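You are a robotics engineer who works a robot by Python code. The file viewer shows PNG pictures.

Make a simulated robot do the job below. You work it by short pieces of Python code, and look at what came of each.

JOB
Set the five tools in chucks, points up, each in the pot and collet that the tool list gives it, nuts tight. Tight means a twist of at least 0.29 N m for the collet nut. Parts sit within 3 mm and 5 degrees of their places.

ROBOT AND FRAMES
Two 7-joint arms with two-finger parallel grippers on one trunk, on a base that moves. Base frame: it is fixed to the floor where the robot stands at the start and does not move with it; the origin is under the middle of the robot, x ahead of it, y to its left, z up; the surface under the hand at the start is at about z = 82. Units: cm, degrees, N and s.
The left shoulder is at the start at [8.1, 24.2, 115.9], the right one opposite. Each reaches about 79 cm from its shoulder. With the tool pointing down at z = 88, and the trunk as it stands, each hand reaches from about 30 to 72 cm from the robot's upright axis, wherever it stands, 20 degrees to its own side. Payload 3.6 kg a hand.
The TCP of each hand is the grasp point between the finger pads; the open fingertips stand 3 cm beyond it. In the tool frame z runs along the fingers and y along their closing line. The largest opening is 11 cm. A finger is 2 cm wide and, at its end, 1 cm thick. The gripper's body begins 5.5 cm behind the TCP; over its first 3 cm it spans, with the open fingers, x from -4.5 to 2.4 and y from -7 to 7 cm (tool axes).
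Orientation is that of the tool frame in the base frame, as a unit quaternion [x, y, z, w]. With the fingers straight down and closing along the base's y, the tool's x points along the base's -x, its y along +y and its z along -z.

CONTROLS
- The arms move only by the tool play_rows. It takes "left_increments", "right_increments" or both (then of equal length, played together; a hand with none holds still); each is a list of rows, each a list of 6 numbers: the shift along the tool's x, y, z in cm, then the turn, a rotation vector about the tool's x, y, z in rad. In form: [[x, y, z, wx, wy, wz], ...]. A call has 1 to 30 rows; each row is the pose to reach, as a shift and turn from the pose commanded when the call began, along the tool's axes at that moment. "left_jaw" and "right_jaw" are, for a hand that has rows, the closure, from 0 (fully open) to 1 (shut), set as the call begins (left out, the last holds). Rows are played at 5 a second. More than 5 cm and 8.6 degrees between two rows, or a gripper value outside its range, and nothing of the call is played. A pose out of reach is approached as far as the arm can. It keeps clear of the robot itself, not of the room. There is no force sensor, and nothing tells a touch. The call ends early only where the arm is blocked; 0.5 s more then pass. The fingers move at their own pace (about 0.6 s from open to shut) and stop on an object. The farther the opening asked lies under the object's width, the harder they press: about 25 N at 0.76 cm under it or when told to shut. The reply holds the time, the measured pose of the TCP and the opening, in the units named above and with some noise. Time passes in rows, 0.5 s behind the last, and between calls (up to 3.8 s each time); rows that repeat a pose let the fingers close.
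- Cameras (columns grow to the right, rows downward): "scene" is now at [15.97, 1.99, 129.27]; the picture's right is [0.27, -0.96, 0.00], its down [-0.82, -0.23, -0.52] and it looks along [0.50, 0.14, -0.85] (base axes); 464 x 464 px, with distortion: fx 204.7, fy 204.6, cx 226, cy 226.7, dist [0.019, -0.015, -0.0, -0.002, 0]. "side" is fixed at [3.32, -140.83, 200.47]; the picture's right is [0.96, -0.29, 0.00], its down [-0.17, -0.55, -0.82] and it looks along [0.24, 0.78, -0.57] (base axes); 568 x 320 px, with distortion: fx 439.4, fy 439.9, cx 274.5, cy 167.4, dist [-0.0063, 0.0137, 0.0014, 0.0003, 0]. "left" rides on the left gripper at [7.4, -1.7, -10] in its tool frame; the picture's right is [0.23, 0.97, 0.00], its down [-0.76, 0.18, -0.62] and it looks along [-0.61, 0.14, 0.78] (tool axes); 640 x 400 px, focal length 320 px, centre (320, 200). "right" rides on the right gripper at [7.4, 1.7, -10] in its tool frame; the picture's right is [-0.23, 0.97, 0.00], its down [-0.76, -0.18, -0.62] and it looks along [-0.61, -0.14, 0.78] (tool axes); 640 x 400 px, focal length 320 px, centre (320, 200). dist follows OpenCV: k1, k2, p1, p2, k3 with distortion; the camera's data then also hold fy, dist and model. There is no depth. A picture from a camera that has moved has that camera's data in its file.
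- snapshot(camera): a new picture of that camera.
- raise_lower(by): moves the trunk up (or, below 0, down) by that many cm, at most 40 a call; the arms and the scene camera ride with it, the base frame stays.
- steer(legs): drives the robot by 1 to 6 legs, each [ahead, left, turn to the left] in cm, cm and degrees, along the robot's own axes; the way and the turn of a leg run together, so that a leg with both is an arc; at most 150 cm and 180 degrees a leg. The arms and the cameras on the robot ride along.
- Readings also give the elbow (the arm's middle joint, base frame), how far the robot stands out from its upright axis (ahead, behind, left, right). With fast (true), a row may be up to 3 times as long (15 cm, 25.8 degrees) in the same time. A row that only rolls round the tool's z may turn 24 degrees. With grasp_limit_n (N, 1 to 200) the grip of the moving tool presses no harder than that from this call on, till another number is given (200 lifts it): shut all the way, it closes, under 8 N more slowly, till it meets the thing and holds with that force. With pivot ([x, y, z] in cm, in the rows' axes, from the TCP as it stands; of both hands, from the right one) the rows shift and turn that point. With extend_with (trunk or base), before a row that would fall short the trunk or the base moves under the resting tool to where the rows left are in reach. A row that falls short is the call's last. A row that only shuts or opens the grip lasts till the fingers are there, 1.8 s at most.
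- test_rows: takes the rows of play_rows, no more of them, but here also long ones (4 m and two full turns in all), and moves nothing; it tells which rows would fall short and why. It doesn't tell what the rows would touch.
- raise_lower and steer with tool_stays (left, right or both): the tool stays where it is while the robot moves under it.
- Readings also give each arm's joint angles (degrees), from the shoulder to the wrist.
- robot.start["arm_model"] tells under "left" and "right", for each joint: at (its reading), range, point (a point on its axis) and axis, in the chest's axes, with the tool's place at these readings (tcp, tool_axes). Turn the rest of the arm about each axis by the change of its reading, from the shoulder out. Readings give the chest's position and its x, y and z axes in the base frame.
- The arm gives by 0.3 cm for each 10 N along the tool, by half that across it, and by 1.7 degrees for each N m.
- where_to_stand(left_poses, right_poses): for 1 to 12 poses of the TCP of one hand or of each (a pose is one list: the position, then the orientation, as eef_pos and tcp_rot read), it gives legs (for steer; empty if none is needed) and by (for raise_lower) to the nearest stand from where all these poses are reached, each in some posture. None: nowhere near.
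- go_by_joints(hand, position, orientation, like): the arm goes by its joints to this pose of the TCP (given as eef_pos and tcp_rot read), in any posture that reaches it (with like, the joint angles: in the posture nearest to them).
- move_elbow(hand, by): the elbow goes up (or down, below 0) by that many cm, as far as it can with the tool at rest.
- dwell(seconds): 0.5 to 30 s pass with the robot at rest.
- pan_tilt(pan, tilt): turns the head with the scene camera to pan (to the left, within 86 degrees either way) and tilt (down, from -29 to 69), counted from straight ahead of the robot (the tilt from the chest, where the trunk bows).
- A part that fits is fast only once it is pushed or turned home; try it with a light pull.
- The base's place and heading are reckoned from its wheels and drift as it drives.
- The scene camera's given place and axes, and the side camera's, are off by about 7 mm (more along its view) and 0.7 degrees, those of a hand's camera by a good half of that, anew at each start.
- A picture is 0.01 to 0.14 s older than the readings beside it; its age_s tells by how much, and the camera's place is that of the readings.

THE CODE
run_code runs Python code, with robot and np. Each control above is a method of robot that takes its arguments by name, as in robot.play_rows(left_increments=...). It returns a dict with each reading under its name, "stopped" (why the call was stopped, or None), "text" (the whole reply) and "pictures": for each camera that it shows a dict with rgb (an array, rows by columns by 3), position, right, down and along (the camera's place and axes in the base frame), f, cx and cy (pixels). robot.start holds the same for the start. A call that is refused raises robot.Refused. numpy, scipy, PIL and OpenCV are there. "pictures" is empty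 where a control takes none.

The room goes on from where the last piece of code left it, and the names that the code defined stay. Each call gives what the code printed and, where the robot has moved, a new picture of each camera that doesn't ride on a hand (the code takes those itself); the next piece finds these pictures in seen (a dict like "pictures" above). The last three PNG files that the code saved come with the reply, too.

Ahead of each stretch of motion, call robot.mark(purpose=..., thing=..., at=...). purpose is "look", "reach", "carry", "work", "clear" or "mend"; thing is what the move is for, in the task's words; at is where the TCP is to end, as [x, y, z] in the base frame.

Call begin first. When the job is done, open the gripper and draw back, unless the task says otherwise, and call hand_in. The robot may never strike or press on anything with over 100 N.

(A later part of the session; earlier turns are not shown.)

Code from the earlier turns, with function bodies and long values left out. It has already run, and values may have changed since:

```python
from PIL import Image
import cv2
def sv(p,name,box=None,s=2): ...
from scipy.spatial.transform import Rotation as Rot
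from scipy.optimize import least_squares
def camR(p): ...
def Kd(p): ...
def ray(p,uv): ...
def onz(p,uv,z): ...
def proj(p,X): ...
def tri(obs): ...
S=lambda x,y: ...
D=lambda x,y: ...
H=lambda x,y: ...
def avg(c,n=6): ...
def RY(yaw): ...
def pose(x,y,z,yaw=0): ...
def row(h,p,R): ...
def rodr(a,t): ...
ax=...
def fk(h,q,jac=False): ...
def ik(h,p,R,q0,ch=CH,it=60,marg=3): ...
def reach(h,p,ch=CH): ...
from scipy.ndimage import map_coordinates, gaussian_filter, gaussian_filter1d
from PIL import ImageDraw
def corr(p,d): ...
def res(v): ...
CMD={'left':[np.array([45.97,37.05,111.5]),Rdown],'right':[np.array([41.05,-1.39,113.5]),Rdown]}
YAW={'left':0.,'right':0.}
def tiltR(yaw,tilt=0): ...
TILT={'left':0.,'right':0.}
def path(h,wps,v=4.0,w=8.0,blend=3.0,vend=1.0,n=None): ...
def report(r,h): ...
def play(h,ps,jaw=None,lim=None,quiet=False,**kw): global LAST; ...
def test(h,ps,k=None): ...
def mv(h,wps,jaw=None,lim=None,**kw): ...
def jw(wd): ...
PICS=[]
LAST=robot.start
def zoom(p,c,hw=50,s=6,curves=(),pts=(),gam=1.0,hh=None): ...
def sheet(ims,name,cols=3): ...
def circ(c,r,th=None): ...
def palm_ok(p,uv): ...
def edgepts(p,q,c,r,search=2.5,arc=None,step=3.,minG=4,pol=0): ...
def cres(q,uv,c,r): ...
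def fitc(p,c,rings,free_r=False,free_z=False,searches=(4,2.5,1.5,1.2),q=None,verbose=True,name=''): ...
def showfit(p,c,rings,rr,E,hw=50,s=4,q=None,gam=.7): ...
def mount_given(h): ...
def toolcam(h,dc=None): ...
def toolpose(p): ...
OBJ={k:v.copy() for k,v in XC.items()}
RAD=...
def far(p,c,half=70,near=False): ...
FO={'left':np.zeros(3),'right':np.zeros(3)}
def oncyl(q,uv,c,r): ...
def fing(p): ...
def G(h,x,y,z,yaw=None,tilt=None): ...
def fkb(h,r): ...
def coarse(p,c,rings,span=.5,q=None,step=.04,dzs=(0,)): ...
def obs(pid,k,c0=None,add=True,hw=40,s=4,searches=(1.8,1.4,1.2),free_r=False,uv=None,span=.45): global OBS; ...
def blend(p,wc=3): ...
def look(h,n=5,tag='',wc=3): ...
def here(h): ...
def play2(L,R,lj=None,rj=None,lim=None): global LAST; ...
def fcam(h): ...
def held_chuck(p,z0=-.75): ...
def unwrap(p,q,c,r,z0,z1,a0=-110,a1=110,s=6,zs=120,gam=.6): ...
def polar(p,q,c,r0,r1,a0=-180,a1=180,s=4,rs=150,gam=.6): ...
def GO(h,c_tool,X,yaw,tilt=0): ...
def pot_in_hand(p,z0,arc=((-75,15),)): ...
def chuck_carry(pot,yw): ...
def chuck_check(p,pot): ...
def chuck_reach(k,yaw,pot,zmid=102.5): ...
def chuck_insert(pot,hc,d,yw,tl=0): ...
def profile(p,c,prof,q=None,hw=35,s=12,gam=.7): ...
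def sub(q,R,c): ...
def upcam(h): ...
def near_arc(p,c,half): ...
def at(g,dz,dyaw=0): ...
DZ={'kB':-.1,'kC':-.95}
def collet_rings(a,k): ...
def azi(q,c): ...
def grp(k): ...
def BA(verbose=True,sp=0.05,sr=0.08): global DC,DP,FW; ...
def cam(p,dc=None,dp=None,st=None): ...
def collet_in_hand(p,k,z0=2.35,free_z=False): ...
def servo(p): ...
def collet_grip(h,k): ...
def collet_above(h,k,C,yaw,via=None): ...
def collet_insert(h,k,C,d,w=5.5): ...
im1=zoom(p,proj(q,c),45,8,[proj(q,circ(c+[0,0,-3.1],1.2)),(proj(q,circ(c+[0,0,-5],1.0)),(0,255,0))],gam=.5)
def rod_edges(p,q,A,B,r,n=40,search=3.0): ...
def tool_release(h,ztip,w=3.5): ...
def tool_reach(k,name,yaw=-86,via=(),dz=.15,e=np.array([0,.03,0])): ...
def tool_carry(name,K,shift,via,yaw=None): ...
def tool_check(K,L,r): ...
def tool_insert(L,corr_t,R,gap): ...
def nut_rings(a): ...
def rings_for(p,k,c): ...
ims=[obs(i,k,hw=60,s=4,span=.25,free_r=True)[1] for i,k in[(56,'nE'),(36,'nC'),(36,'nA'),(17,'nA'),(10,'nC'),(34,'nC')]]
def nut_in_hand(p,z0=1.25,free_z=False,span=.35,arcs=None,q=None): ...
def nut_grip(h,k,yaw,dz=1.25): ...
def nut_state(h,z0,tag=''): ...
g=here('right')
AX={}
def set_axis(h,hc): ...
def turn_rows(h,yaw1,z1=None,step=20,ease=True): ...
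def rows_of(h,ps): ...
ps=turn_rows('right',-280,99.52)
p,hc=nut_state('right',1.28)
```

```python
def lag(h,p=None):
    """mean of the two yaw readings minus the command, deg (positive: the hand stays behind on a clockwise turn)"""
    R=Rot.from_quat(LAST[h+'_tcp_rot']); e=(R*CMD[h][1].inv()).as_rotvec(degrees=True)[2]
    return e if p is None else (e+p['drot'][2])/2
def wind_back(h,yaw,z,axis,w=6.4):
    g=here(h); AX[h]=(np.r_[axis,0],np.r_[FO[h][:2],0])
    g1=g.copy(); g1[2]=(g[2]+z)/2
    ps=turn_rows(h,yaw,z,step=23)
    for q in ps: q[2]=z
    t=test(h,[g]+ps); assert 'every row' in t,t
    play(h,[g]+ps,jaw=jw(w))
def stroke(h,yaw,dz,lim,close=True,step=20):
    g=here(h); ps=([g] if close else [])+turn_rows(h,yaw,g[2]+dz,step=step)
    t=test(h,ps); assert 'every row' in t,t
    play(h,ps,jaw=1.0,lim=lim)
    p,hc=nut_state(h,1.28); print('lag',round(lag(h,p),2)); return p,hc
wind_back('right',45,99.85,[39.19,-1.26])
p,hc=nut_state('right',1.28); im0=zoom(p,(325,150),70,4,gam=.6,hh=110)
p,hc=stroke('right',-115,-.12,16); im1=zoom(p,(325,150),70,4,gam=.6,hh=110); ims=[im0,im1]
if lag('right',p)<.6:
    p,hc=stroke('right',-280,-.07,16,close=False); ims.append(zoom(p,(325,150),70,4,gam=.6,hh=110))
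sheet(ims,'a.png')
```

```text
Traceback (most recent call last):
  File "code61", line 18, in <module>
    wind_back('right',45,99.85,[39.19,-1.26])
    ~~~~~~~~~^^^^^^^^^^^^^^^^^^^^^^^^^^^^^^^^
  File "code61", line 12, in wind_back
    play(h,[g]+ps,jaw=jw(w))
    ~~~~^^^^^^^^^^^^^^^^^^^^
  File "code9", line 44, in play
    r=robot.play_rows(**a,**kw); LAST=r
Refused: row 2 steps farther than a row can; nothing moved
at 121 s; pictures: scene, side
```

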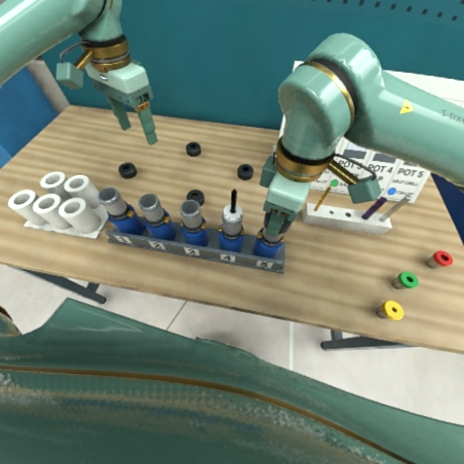

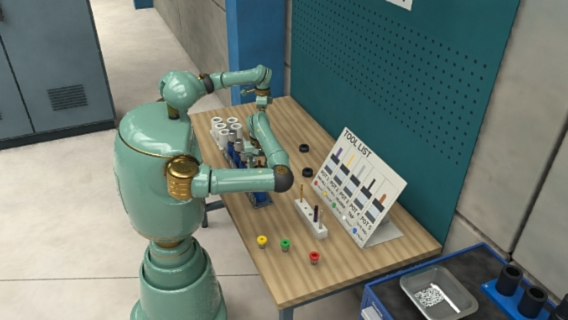

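```python
def wind_back(h,yaw,z,axis,w=6.4):
    g=here(h); v=np.r_[FO[h][:2],0]; X=np.r_[axis,0]; AX[h]=(X,v)
    y0=g[3]+7; n=int(np.ceil((yaw-y0)/23+.5)); st=np.ones(n); st[-1]=.5
    ps=[np.r_[(X-RY(y).apply(v))[:2],z,y,0] for y in np.r_[y0,y0+(yaw-y0)*np.cumsum(st)/st.sum()]]
    t=test(h,[g]+ps); assert 'every row' in t,t
    play(h,[g]+ps,jaw=jw(w))
wind_back('right',45,99.85,[39.19,-1.26])
p,hc=nut_state('right',1.28); im0=zoom(p,(325,150),70,4,gam=.6,hh=110)
p,hc=stroke('right',-115,-.12,16); im1=zoom(p,(325,150),70,4,gam=.6,hh=110); ims=[im0,im1]
if lag('right',p)<.6:
    p,hc=stroke('right',-280,-.07,16,close=False); ims.append(zoom(p,(325,150),70,4,gam=.6,hh=110))
sheet(ims,'a.png')
```

```text
t=125.6 right cmd=[39.22 -1.22 99.85] yaw=45.0 dpos=[-0.11  0.11  0.19] drot=[ 0.21  0.09 -0.08] w=6.4 q=[120.9, 14.5, -105.3, 111.3, -99.8, 87.7, -158.7] stop=None
pic 63 read-cmd [-0.11  0.11  0.19] cam-cmd [-0.01 -0.01  0.19] drot [ 0.36 -0.08 -0.24]
nut in fingers pic 63 c [0.116, -0.036, 1.309] r [1.069, 2.537, 2.5, 2.18] n [35, 40, 33, 22] med 0.18
nut top [39.07 -1.31 98.71] w 6.4
t=128.7 right cmd=[39.17 -1.31 99.73] yaw=-115.0 dpos=[0.02 0.03 0.14] drot=[-0.1  -0.06 -0.42] w=5.07 q=[110.3, 16.1, -95.3, 111.2, -113.0, 101.6, -1.9] stop=None
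pic 64 read-cmd [0.02 0.03 0.14] cam-cmd [-0.15  0.07  0.14] drot [-0.21  0.06 -0.47]
nut in fingers pic 64 c [0.098, 0.008, 1.318] r [1.069, 2.537, 2.5, 2.18] n [32, 33, 32, 20] med 0.21
nut top [39.17 -1.13 98.53] w 5.07
lag -0.44
t=131.1 right cmd=[39.19 -1.21 99.66] yaw=-280.0 dpos=[ 0.1  -0.05  0.02] drot=[0.01 0.16 0.02] w=5.07 q=[93.7, 15.1, -78.5, 111.0, -136.8, 126.7, 150.3] stop=None
pic 65 read-cmd [ 0.1  -0.05  0.02] cam-cmd [-0.02  0.1   0.17] drot [-0.05  0.01 -0.2 ]
nut in fingers pic 65 c [0.098, 0.01, 1.301] r [1.069, 2.537, 2.5, 2.18] n [34, 40, 33, 22] med 0.2
nut top [39.2  -1.33 98.43] w 5.07
lag -0.09
at 131 s; pictures: scene, side, a.png
```

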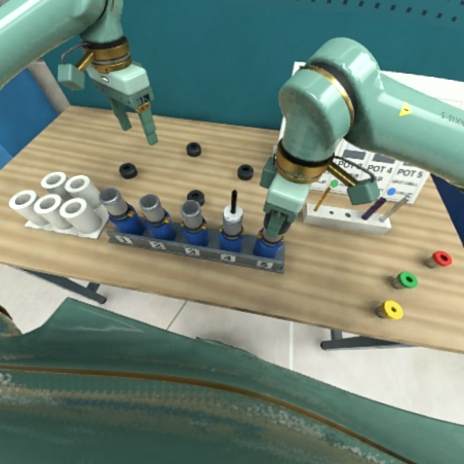

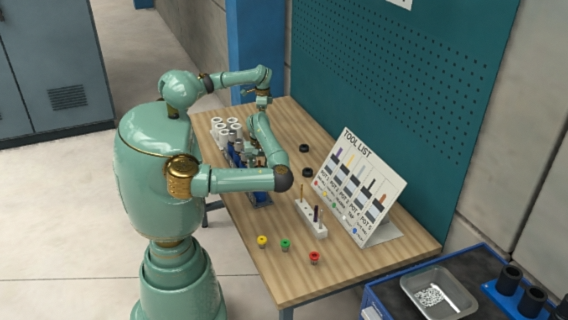

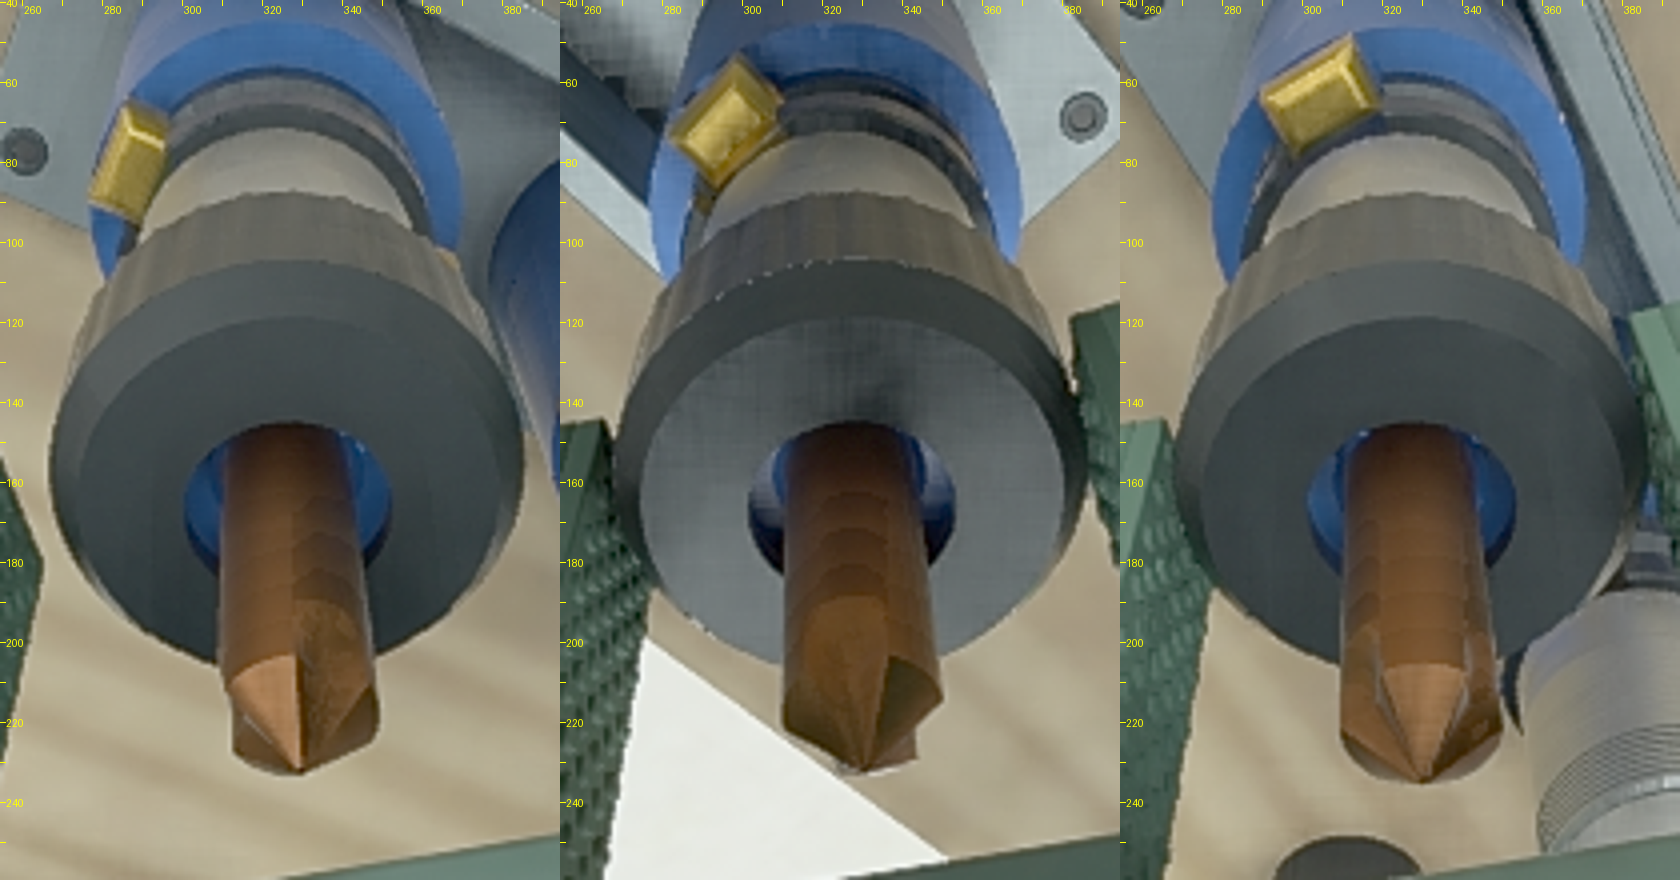

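```python
wind_back('right',45,99.66,[39.19,-1.26])
p,hc=stroke('right',-115,-.1,16); ims=[zoom(p,(325,150),70,4,gam=.6,hh=110)]
if lag('right',p)<.6:
    p,hc=stroke('right',-280,-.07,16,close=False); ims.append(zoom(p,(325,150),70,4,gam=.6,hh=110))
sheet(ims,'a.png')
```

```text
t=135.3 right cmd=[39.22 -1.22 99.66] yaw=45.0 dpos=[ 0.09 -0.01  0.  ] drot=[0.17 0.19 0.28] w=6.38 q=[120.7, 14.3, -105.9, 111.1, -99.5, 87.2, -159.2] stop=None
t=138.4 right cmd=[39.17 -1.31 99.56] yaw=-115.0 dpos=[-0.01 -0.05  0.16] drot=[-0.19 -0.12 -0.07] w=5.07 q=[111.3, 16.2, -96.0, 111.6, -112.0, 100.7, -1.7] stop=None
pic 66 read-cmd [-0.01 -0.05  0.16] cam-cmd [-0.03 -0.2   0.25] drot [-0.19 -0.1  -0.06]
nut in fingers pic 66 c [0.147, 0.008, 1.303] r [1.069, 2.537, 2.5, 2.18] n [31, 33, 30, 18] med 0.26
nut top [39.24 -1.26 98.44] w 5.07
lag -0.06
t=140.7 right cmd=[39.19 -1.21 99.49] yaw=-280.0 dpos=[0.08 0.1  0.12] drot=[-0.25 -0.06 -0.14] w=5.07 q=[94.6, 15.1, -79.4, 110.9, -135.4, 125.5, 151.3] stop=None
pic 67 read-cmd [0.08 0.1  0.12] cam-cmd [-0.01  0.19  0.34] drot [-0.11  0.15 -0.25]
nut in fingers pic 67 c [0.148, 0.005, 1.295] r [1.069, 2.537, 2.5, 2.18] n [25, 40, 32, 20] med 0.22
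nut top [39.19 -1.26 98.4 ] w 5.07
lag -0.19
at 141 s; pictures: scene, side, a.png
```

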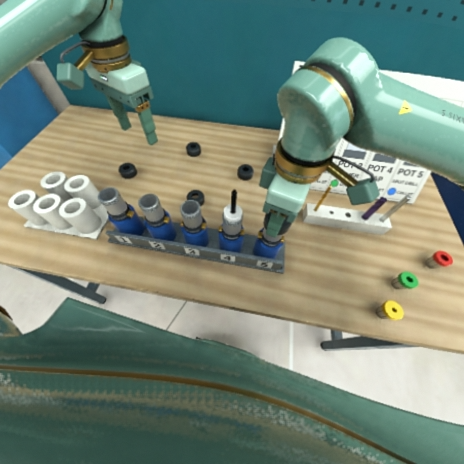

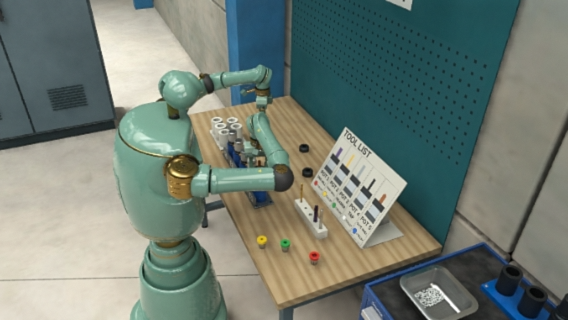

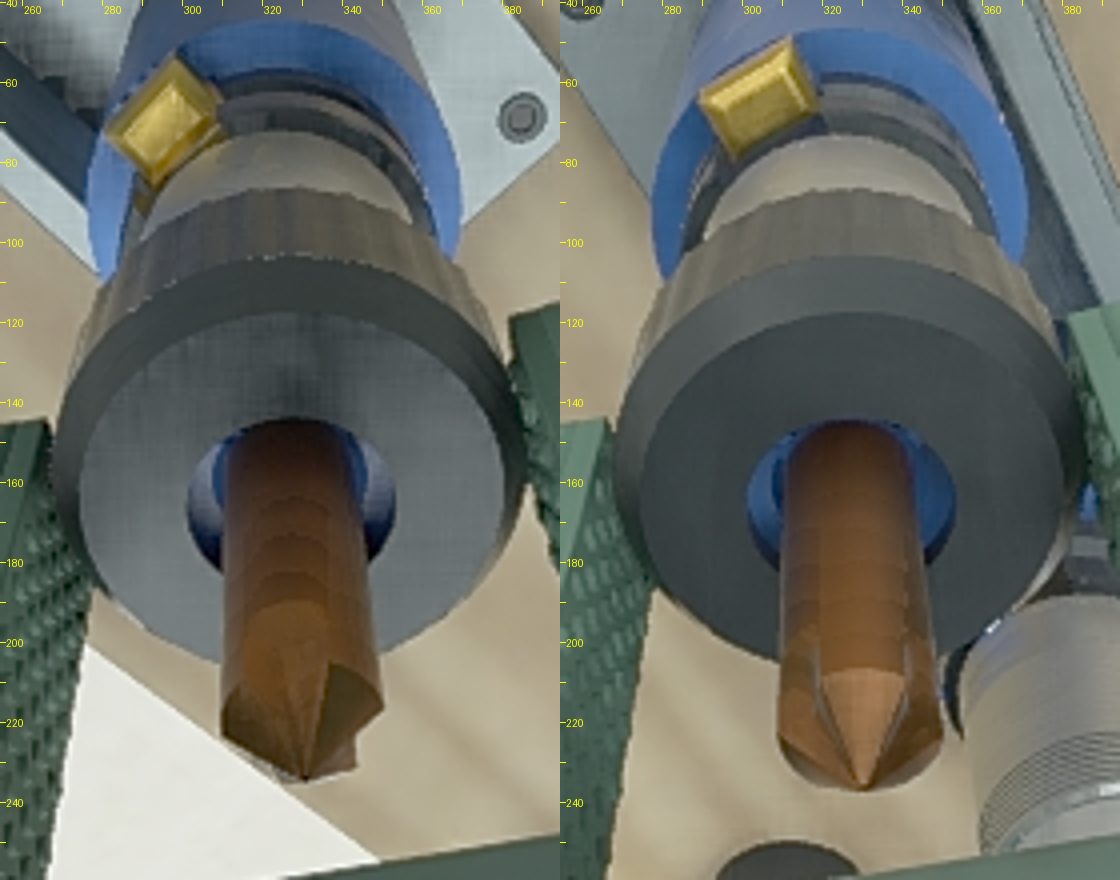

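```python
wind_back('right',45,99.52,[39.19,-1.26])
ims=[]
for i,yw in enumerate((-65,-175,-280)):
    p,hc=stroke('right',yw,-.05,16,close=(i==0)); ims.append(zoom(p,(325,150),70,4,gam=.6,hh=110))
    if lag('right',p)>.55: break
sheet(ims,'a.png')
```

```text
t=144.7 right cmd=[39.22 -1.22 99.52] yaw=45.0 dpos=[0.25 0.04 0.  ] drot=[0.06 0.15 0.28] w=6.44 q=[120.8, 14.1, -106.1, 110.9, -99.3, 87.0, -159.3] stop=None
t=147.5 right cmd=[39.22 -1.3  99.47] yaw=-65.0 dpos=[ 0.04  0.04 -0.04] drot=[ 0.06  0.1  -0.19] w=5.06 q=[115.2, 15.7, -100.2, 111.3, -106.7, 94.9, -50.1] stop=None
pic 68 read-cmd [ 0.04  0.04 -0.04] cam-cmd [-0.05 -0.18  0.16] drot [-0.09  0.2  -0.34]
nut in fingers pic 68 c [0.112, 0.007, 1.216] r [1.069, 2.537, 2.5, 2.18] n [20, 37, 29, 24] med 0.21
nut top [39.14 -1.22 98.29] w 5.06
lag -0.26
t=149.5 right cmd=[39.14 -1.27 99.42] yaw=-175.0 dpos=[ 0.12 -0.07  0.18] drot=[ 0.12 -0.11  0.5 ] w=5.02 q=[106.8, 16.5, -91.3, 111.6, -117.6, 106.8, 55.5] stop=None
pic 69 read-cmd [ 0.12 -0.07  0.18] cam-cmd [-0.1  -0.02  0.36] drot [0.06 0.12 0.29]
nut in fingers pic 69 c [0.003, 0.001, 1.256] r [1.069, 2.537, 2.5, 2.18] n [31, 37, 29, 15] med 0.25
nut top [39.2  -1.3  98.41] w 5.02
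lag 0.39
t=151.2 right cmd=[39.19 -1.21 99.37] yaw=-280.0 dpos=[-0.    0.11  0.09] drot=[-0.15  0.18  0.51] w=5.1 q=[94.6, 15.3, -79.8, 111.1, -135.1, 124.7, 151.2] stop=None
pic 70 read-cmd [-0.    0.11  0.09] cam-cmd [-0.2   0.07  0.33] drot [-0.21  0.02  0.21]
nut in fingers pic 70 c [0.021, 0.009, 1.172] r [1.069, 2.537, 2.5, 2.18] n [17, 37, 33, 18] med 0.24
nut top [39.08 -1.2  98.39] w 5.1
lag 0.36
at 151 s; pictures: scene, side, a.png
```

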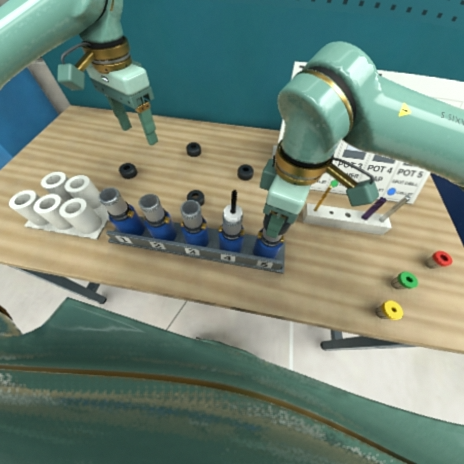

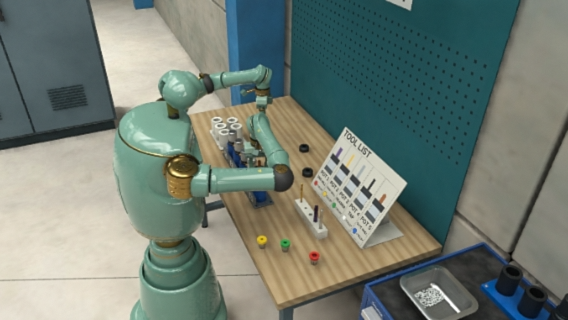

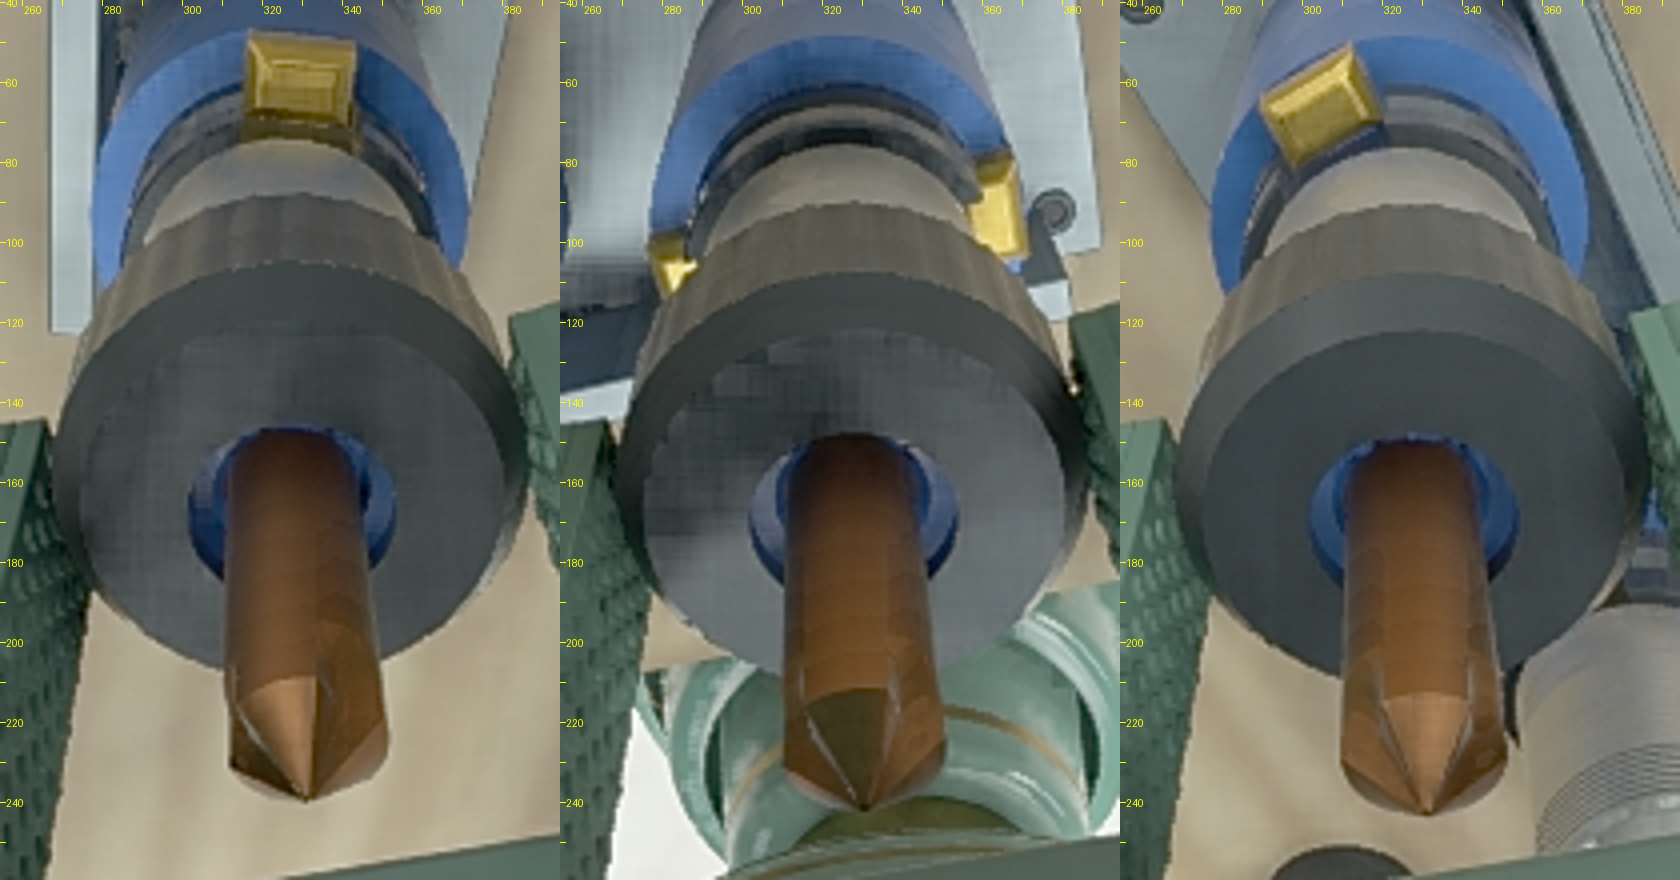

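```python
def flutes(p,hc,half=50):
    """unrolled side of the nut, in world angle, and the phase spectrum"""
    h=p['cam']; q=fcam(h); a=azi(q,hc); yaw=np.degrees(np.arctan2(*toolpose(p)[1][[1,0],0]))
    A=np.arange(a-half,a+half,.25); Z=hc[2]+np.arange(.75,2.2,.05); AA,ZZ=np.meshgrid(np.radians(A),Z)
    U=proj(q,np.c_[hc[0]+2.5*np.cos(AA).ravel(),hc[1]+2.5*np.sin(AA).ravel(),ZZ.ravel()])
    g=map_coordinates(p['rgb'].astype(float).mean(2),[U[:,1],U[:,0]],order=3).reshape(AA.shape).mean(0)
    g=g/gaussian_filter1d(g,32)-1; W=(yaw-A)%360
    return A,W,g
import matplotlib; matplotlib.use('Agg')
import matplotlib.pyplot as plt
fig,ax=plt.subplots(2,1,figsize=(14,9))
for n,i in enumerate((58,60,62,65,67,68,69,70)):
    hc_,_=nut_in_hand(PICS[i],1.27,free_z=True); A,W,g=flutes(PICS[i],hc_); ax[0].plot(A,g+n*.12,label=str(i))
    Ns=np.arange(12,80); F=[abs((g*np.hanning(len(g))*np.exp(-1j*N*np.radians(A))).sum()) for N in Ns]; ax[1].plot(Ns,F)
ax[0].legend(); plt.savefig('a.png'); plt.close()
```

```text
Traceback (most recent call last):
  File "code65", line 10, in <module>
    import matplotlib; matplotlib.use('Agg')
    ^^^^^^^^^^^^^^^^^
ModuleNotFoundError: No module named 'matplotlib'
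at 151 s; pictures: none, as the robot has not moved
```

```python
def plot(series,name,W=1400,Hh=800,step=5):
    im=Image.new('RGB',(W,Hh),'white'); d=ImageDraw.Draw(im); xs=np.concatenate([s[0] for s in series]); ys=np.concatenate([s[1] for s in series])
    fx=lambda x:20+(x-xs.min())/(np.ptp(xs))*(W-40); fy=lambda y:Hh-20-(y-ys.min())/np.ptp(ys)*(Hh-40)
    for x in np.arange(np.ceil(xs.min()/step)*step,xs.max(),step): d.line((fx(x),0,fx(x),Hh),fill=(225,225,225)); d.text((fx(x),Hh-12),f'{x:g}',fill='black')
    for k,(x,y,l) in enumerate(series):
        col=['red','blue','green','black'][k%4]; d.line(list(zip(fx(x),fy(y))),fill=col,width=2); d.text((2,fy(np.mean(y))),l,fill=col)
    im.save(name)
ser=[]
for n,i in enumerate((58,60,62,65,67,68,69,70)):
    hc_,_=nut_in_hand(PICS[i],1.27,free_z=True); A,W,g=flutes(PICS[i],hc_); ser.append((A,g+n*.15,str(i)))
    Ns=np.arange(12,90); F=np.array([(g*np.hanning(len(g))*np.exp(-1j*N*np.radians(A))).sum() for N in Ns]); k=np.argsort(-abs(F))[:1]; print(i,Ns[k],np.degrees(np.angle(F[k])))
plot(ser,'a.png')
```

```text
nut in fingers pic 58 c [0.084, 0.006, 1.276] r [1.069, 2.537, 2.5, 2.18] n [23, 40, 30, 34] med 0.18
58 [28] [-20.69]
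nut in fingers pic 60 c [0.086, 0.003, 1.282] r [1.069, 2.537, 2.5, 2.18] n [37, 40, 31, 22] med 0.21
60 [28] [-35.78]
nut in fingers pic 62 c [0.064, 0.002, 1.342] r [1.069, 2.537, 2.5, 2.18] n [37, 40, 33, 9] med 0.21
62 [27] [-73.36]
nut in fingers pic 65 c [0.098, 0.01, 1.301] r [1.069, 2.537, 2.5, 2.18] n [34, 40, 33, 22] med 0.2
65 [27] [-75.75]
nut in fingers pic 67 c [0.148, 0.005, 1.295] r [1.069, 2.537, 2.5, 2.18] n [25, 40, 32, 20] med 0.22
67 [27] [-109.31]
nut in fingers pic 68 c [0.112, 0.007, 1.216] r [1.069, 2.537, 2.5, 2.18] n [20, 37, 29, 24] med 0.21
68 [28] [-66.4]
nut in fingers pic 69 c [0.003, 0.001, 1.255] r [1.069, 2.537, 2.5, 2.18] n [31, 37, 29, 15] med 0.25
69 [27] [-56.21]
nut in fingers pic 70 c [0.021, 0.009, 1.172] r [1.069, 2.537, 2.5, 2.18] n [17, 37, 33, 18] med 0.24
70 [28] [142.9]
at 151 s; pictures: a.png
```

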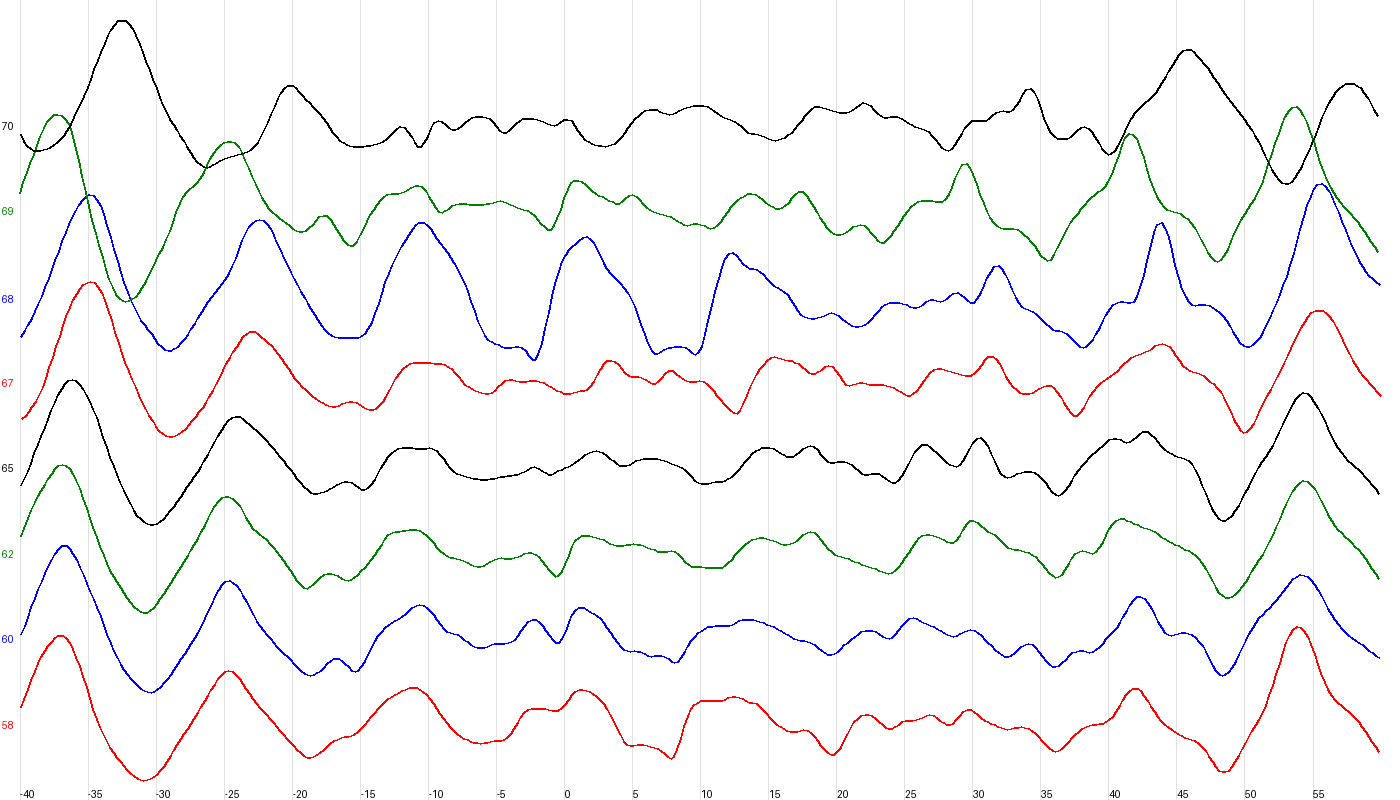

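```python
def rel_yaw(p0,p1,z=82.25):
    """small motion of the hand between two pictures from static texture: returns (dx,dy,dz,rx,ry,rz) of the tool, rz in deg about world z"""
    h=p0['cam']; g0,g1=[cv2.cvtColor(p['rgb'],cv2.COLOR_RGB2GRAY) for p in(p0,p1)]
    m=np.zeros_like(g0); m[8:235,8:632]=255; m[95:,215:440]=0
    pts=cv2.goodFeaturesToTrack(g0,400,.004,5,mask=m); p2,st,er=cv2.calcOpticalFlowPyrLK(g0,g1,pts,None,winSize=(15,15),maxLevel=2)
    pts=pts[st[:,0]==1,0]; p2=p2[st[:,0]==1,0]; ok=palm_ok(p0,pts+[0,8]); pts=pts[ok];p2=p2[ok]
    q=cam(p0); t,R=fing(p0); X=onz(q,pts,z+3)
    def f(v):
        Rz=Rot.from_rotvec(np.radians(v[3:])).as_matrix(); o=dict(q); o['position']=t+Rz@(q['position']-t)+v[:3]
        for k in('right','down','along'): o[k]=Rz@q[k]
        return np.r_[(proj(o,X)-p2).ravel(),v[:3]*1.0]
    so=least_squares(f,np.zeros(6),loss='cauchy',f_scale=.3); print('rel motion',so.x,'n',len(pts),'med',np.median(abs(so.fun)).round(2)); return so.x
g=here('right')
ps=[g]+turn_rows('right',-296,step=5,ease=False); print(test('right',ps))
r=play('right',ps,jaw=1.0,lim=200)
pa,hc=nut_state('right',1.2); print('lag',lag('right',pa))
robot.mark(purpose='clear',thing='collet nut of pot 5',at=[39.2,-1.2,107])
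r=play('right',[here('right')],jaw=jw(7.0))
pb,hc2=nut_state('right',1.2); print('lag',lag('right',pb))
rel_yaw(pa,pb)
plot([(A,g_+n*.15,str(p['id'])) for n,p in enumerate((PICS[70],pa,pb)) for A,W,g_ in [flutes(p,nut_in_hand(p,1.2,free_z=True)[0])]],'b.png',Hh=400)
sv(pb,'a.png',s=1.5)
```

```text
every row is in reach
t=152.6 right cmd=[39.21 -1.21 99.37] yaw=-296.0 dpos=[0.01 0.15 0.08] drot=[ 0.16 -0.04  0.93] w=5.07 q=[92.6, 15.1, -77.9, 111.3, -138.3, 127.5, 164.9] stop=None
pic 71 read-cmd [0.01 0.15 0.08] cam-cmd [-0.11  0.03  0.17] drot [ 0.26 -0.18  0.78]
nut in fingers pic 71 c [0.08, 0.007, 1.188] r [1.069, 2.537, 2.5, 2.18] n [29, 40, 30, 20] med 0.18
nut top [39.1  -1.23 98.28] w 5.07
lag 0.857767689801952
t=153.3 right cmd=[39.21 -1.21 99.37] yaw=-296.0 dpos=[ 0.08  0.07 -0.01] drot=[ 0.16 -0.04 -0.24] w=6.96 q=[92.5, 15.1, -77.8, 111.1, -138.6, 127.7, 165.7] stop=None
pic 72 read-cmd [ 0.08  0.07 -0.01] cam-cmd [-0.12  0.19  0.11] drot [ 0.23 -0.09 -0.31]
nut in fingers pic 72 c [0.11, 0.068, 1.15] r [1.069, 2.537, 2.5, 2.18] n [34, 40, 33, 20] med 0.2
nut top [39.07 -1.19 98.25] w 6.96
lag -0.27822724999498494
rel motion [ 0.07  0.01 -0.03 -0.06  0.09 -1.16] n 322 med 0.46
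nut in fingers pic 70 c [0.021, 0.009, 1.172] r [1.069, 2.537, 2.5, 2.18] n [17, 37, 33, 18] med 0.24
nut in fingers pic 71 c [0.08, 0.007, 1.188] r [1.069, 2.537, 2.5, 2.18] n [29, 40, 30, 20] med 0.18
nut in fingers pic 72 c [0.11, 0.068, 1.15] r [1.069, 2.537, 2.5, 2.18] n [34, 40, 33, 20] med 0.2
at 153 s; pictures: scene, side, b.png, a.png
```

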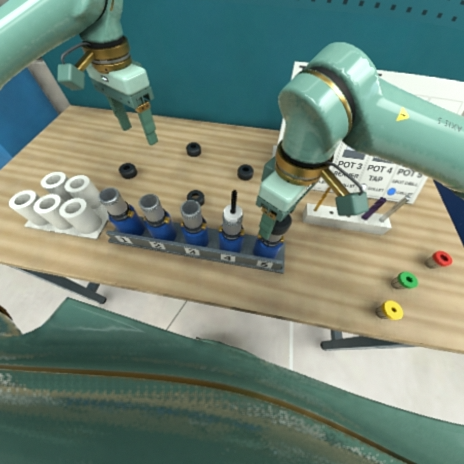

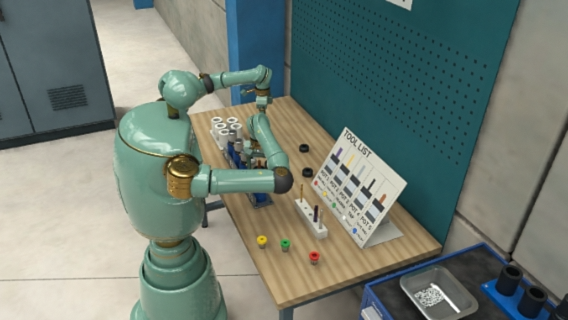

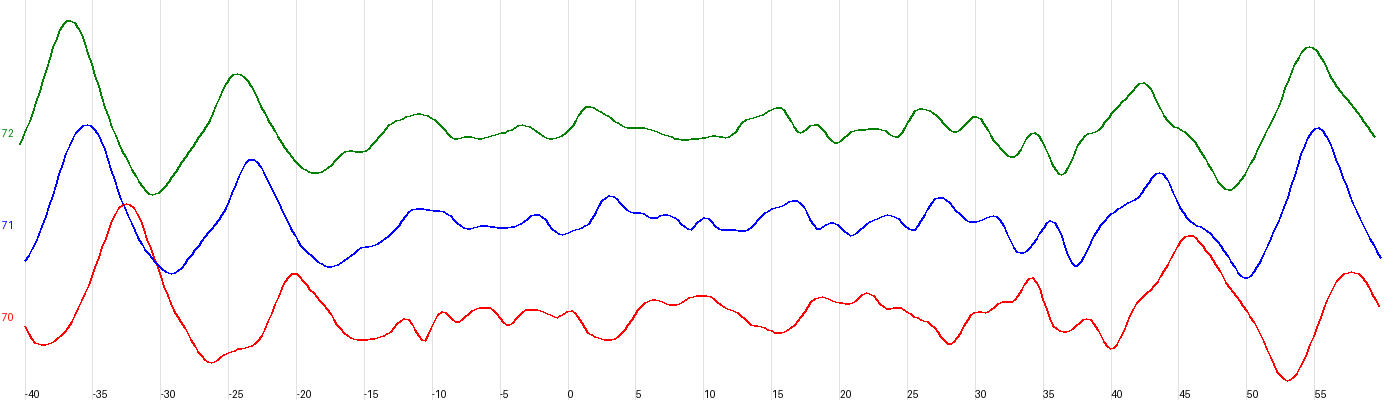

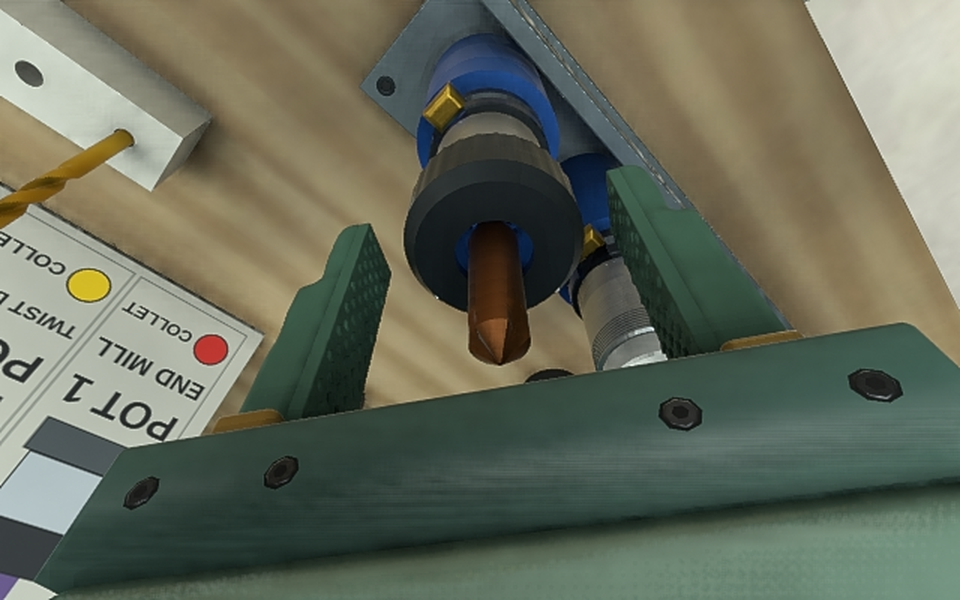

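```python
def rise_unwind(h,z,yaw,to):
    g=here(h); return path(h,[(g[0],g[1],z),tuple(to)+(yaw,)],blend=2.5)
g=here('right')
Rp_=path('right',[(g[0],g[1],108,-290),(42,-30,106,-150)],blend=2.5,w=8.2); print(len(Rp_))
Lg=G('left',*OBJ['nD'][:2],90.5,-50)
robot.mark(purpose='reach',thing='collet nut for pot 4',at=[Lg[0],Lg[1],85.7])
Lp_=path('left',[(60,16,99,-45),Lg],blend=5); print(len(Lp_))
Lp_=[here('left')]*(len(Rp_)-len(Lp_)-2)+Lp_
r=play2(Lp_,Rp_,lj=jw(7.5))
p=look('left'); sv(p,'a.png',s=1.5); cc,im=obs(p['id'],'nD',hw=60,s=5,span=.3); im.save('b.png'); print(OBJ['nD'])
pr=look('right'); sv(pr,'c.png',s=1.5)
```

```text
20
9
t=157.8 left cmd=[64.76  9.86 90.47] yaw=-50.0 dpos=[ 0.03  0.06 -0.06] drot=[ 0.06 -0.15 -0.05] w=7.45 q=[83.5, 1.3, -57.6, 38.0, 93.8, -116.8, 19.4] stop=None
t=157.8 right cmd=[ 42. -30. 106.] yaw=-150.0 dpos=[0.1  0.08 0.09] drot=[0.05 0.25 0.27] w=6.96 q=[121.4, 65.2, -97.5, 118.8, -116.4, 118.7, -16.7] stop=None
pic 73 read-cmd [ 0.03  0.06 -0.06] cam-cmd [ 0.1  -0.01  0.02] drot [ 0.01 -0.21 -0.01]
nD pic 73 c [64.729, 9.754, 84.469] r [1.069, 2.537, 2.5] n [40, 77, 37] med 0.11
[64.74  9.83 84.47]
pic 74 read-cmd [0.1  0.08 0.09] cam-cmd [-0.18 -0.01  0.18] drot [0.02 0.18 0.12]
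at 158 s; pictures: scene, side, a.png, b.png, c.png
```

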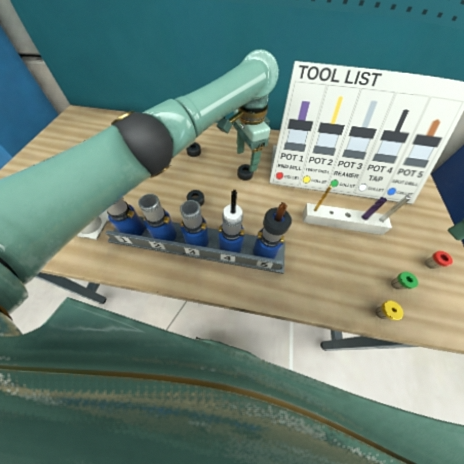

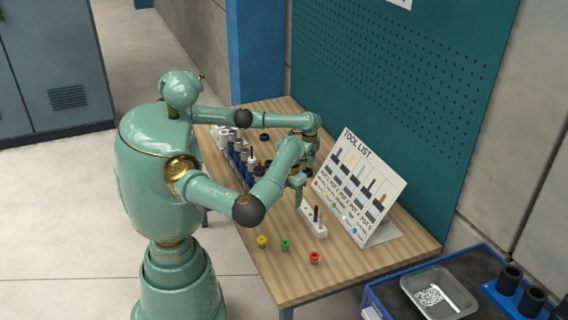

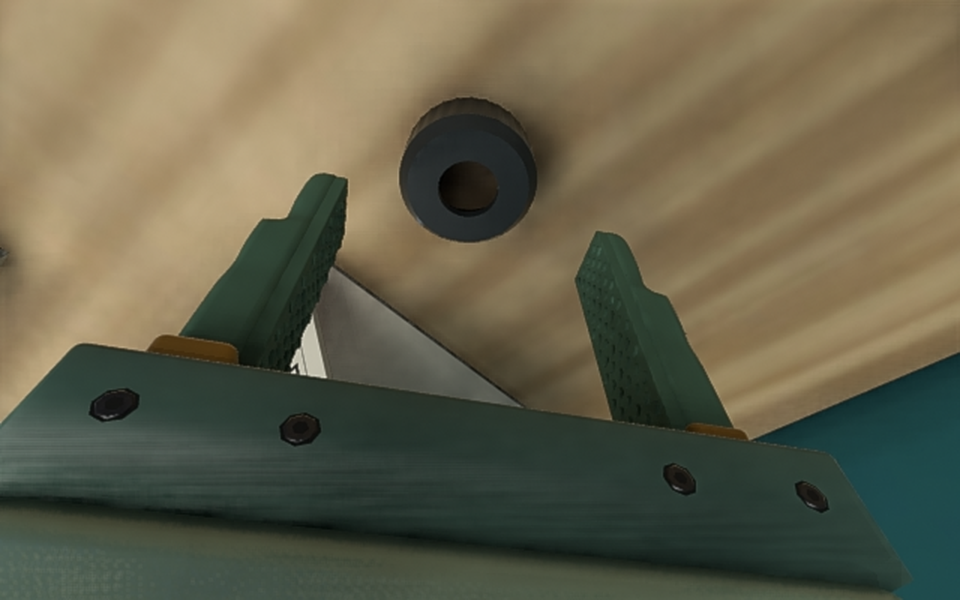

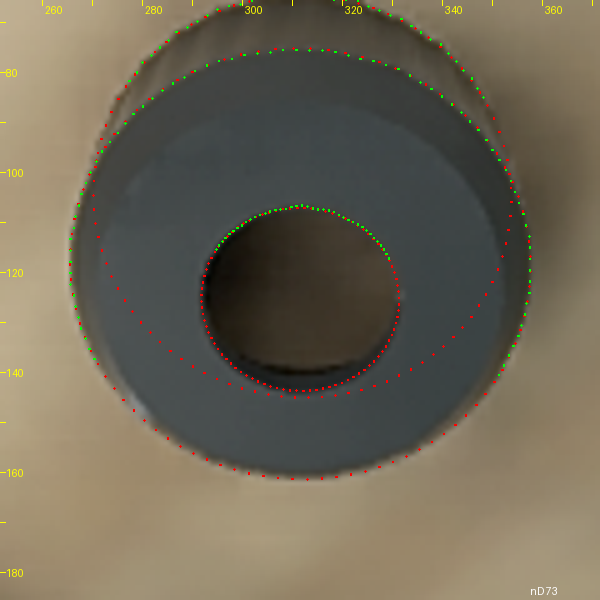

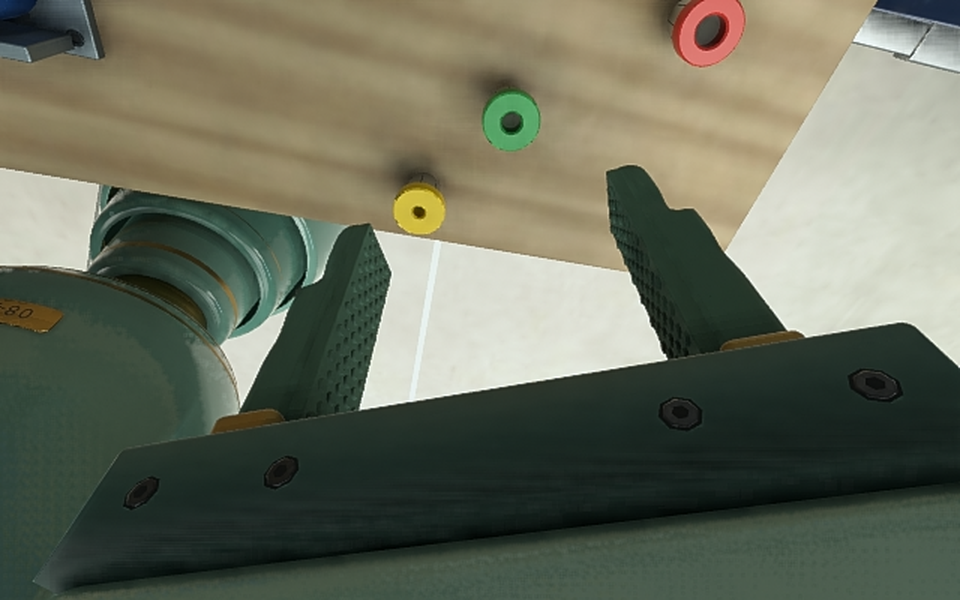

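```python
PICS.append(PICS.pop(73)) if False else None
def nut_grip(h,k,yaw,dz=1.25):
    p=[p for p in PICS if p['cam']==h][-1]; c=obs(p['id'],k,span=.3,add=False)[0]; e=servo(p); X=c+[0,0,dz]-e
    mv(h,[tuple(X)+(yaw,)],v=2.5)
    p=look(h); c,im=nut_in_hand(p,dz,free_z=True); im.save('c.png'); assert np.abs(c[:2]).max()<.3
    g=here(h); g[:2]+=CMD[h][1].apply([c[0],c[1],0])[:2]*.9; play(h,[g,g],jaw=1.0,lim=200)
def nut_above(h,K,ztip,yaws,via,dz=1.25,potno=''):
    g=here(h)
    for yw in yaws:
        t=G(h,*OBJ[K][:2],ztip+.9+2.43+dz,yw); wps=[(g[0],g[1],g[2]+9,g[3])]+[(x,y,t[2]+dz_,g[3]+(yw-g[3])*f) for x,y,dz_,f in via]+[t]
        tt=test(h,path(h,wps+[(t[0],t[1],99.5)],blend=4)); print(yw,tt[:200])
        if 'every row' in tt: break
    else: raise RuntimeError('no way')
    robot.mark(purpose='carry',thing='collet nut to pot '+potno,at=[t[0],t[1],98.75+dz])
    mv(h,wps,blend=4)
def nut_check(h,K,pot,dz=1.25):
    p=look(h); hc,im=nut_in_hand(p,dz,free_z=True); a=azi(cam(p),OBJ[K])
    rgp=[(RAD['po'],0,[(a-75,a+75)])]
    c1,r1,E=fitc(p,coarse(p,OBJ[pot],rgp,.3),rgp,searches=(1.6,1.2),name='pot')
    rg=[(RAD['kC'],DZ['kC'],[(a-70,a+70)]),(RAD['kB'],DZ['kB'],[(a-85,a-55),(a+55,a+85)]),(RAD['kD'+K[1:]],0,[(a-40,a+40)])]
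    c2,r2,E2=fitc(p,coarse(p,OBJ[K],rg,.3),rg,searches=(1.6,1.2),name='collet')
    q=cam(p); sheet([zoom(p,proj(q,OBJ[K])-[0,20],48,8,[(e,(0,255,0)) for e in E+E2 if len(e)]+[proj(q,circ(c2+[0,0,-1.15],2.0))],gam=.7),im],'a.png')
    t,R=fing(p); n=t+R@hc; print('nut',n,'collet',c2,OBJ[K],'pot',c1,OBJ[pot]); print('collet-nut',c2-n,'via pot',c1-OBJ[pot]+OBJ[K]-n); return hc,c2-n
nut_grip('left','nD',-50)
nut_above('left','Kwhite',103.4,(30,25,20),[(45,9,1.2,.8)],potno='4')
hc,d=nut_check('left','Kwhite','p4')
```

```text
nD pic 73 c [64.729, 9.754, 84.469] r [1.069, 2.537, 2.5] n [40, 77, 37] med 0.11
t=158.8 left cmd=[64.72  9.77 85.7 ] yaw=-50.0 dpos=[0.15 0.08 0.  ] drot=[0.   0.   0.05] w=7.45 q=[81.2, -1.7, -58.8, 30.1, 87.8, -107.3, 11.3] stop=None
pic 75 read-cmd [0.15 0.08 0.  ] cam-cmd [ 0.21 -0.02  0.09] drot [-0.06 -0.02  0.15]
nut in fingers pic 75 c [0.096, 0.025, 1.252] r [1.069, 2.537, 2.5, 2.18] n [40, 32, 32, 34] med 0.15
t=159.6 left cmd=[64.69  9.85 85.7 ] yaw=-50.0 dpos=[ 0.05 -0.13  0.05] drot=[0.15 0.06 0.05] w=5.0 q=[81.0, -1.5, -58.7, 30.5, 87.9, -107.6, 11.6] stop=None
30 every row is in reach
t=162.7 left cmd=[ 38.29   7.38 107.95] yaw=30.0 dpos=[ 0.03 -0.01  0.19] drot=[-0.03  0.11 -0.2 ] w=5.0 q=[118.1, 27.5, -87.8, 117.0, 146.1, -112.4, 156.8] stop=None
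pic 76 read-cmd [ 0.03 -0.01  0.19] cam-cmd [ 0.1  -0.17  0.1 ] drot [ 0.07  0.06 -0.03]
nut in fingers pic 76 c [0.016, -0.011, 1.233] r [1.069, 2.537, 2.5, 2.18] n [35, 35, 32, 34] med 0.21
pot pic 76 c [38.297, 7.457, 90.243] r [2.886] n [37] med 0.19
collet pic 76 c [38.304, 7.411, 97.833] r [1.788, 1.787, 0.558] n [45, 18, 11] med 0.21
nut [ 38.33   7.3  106.81] collet [38.3   7.41 97.83] [38.31  7.35 97.83] pot [38.3   7.46 90.24] [38.3   7.33 90.24]
collet-nut [-0.02  0.11 -8.97] via pot [-0.02  0.18 -8.97]
at 163 s; pictures: scene, side, c.png, a.png
```

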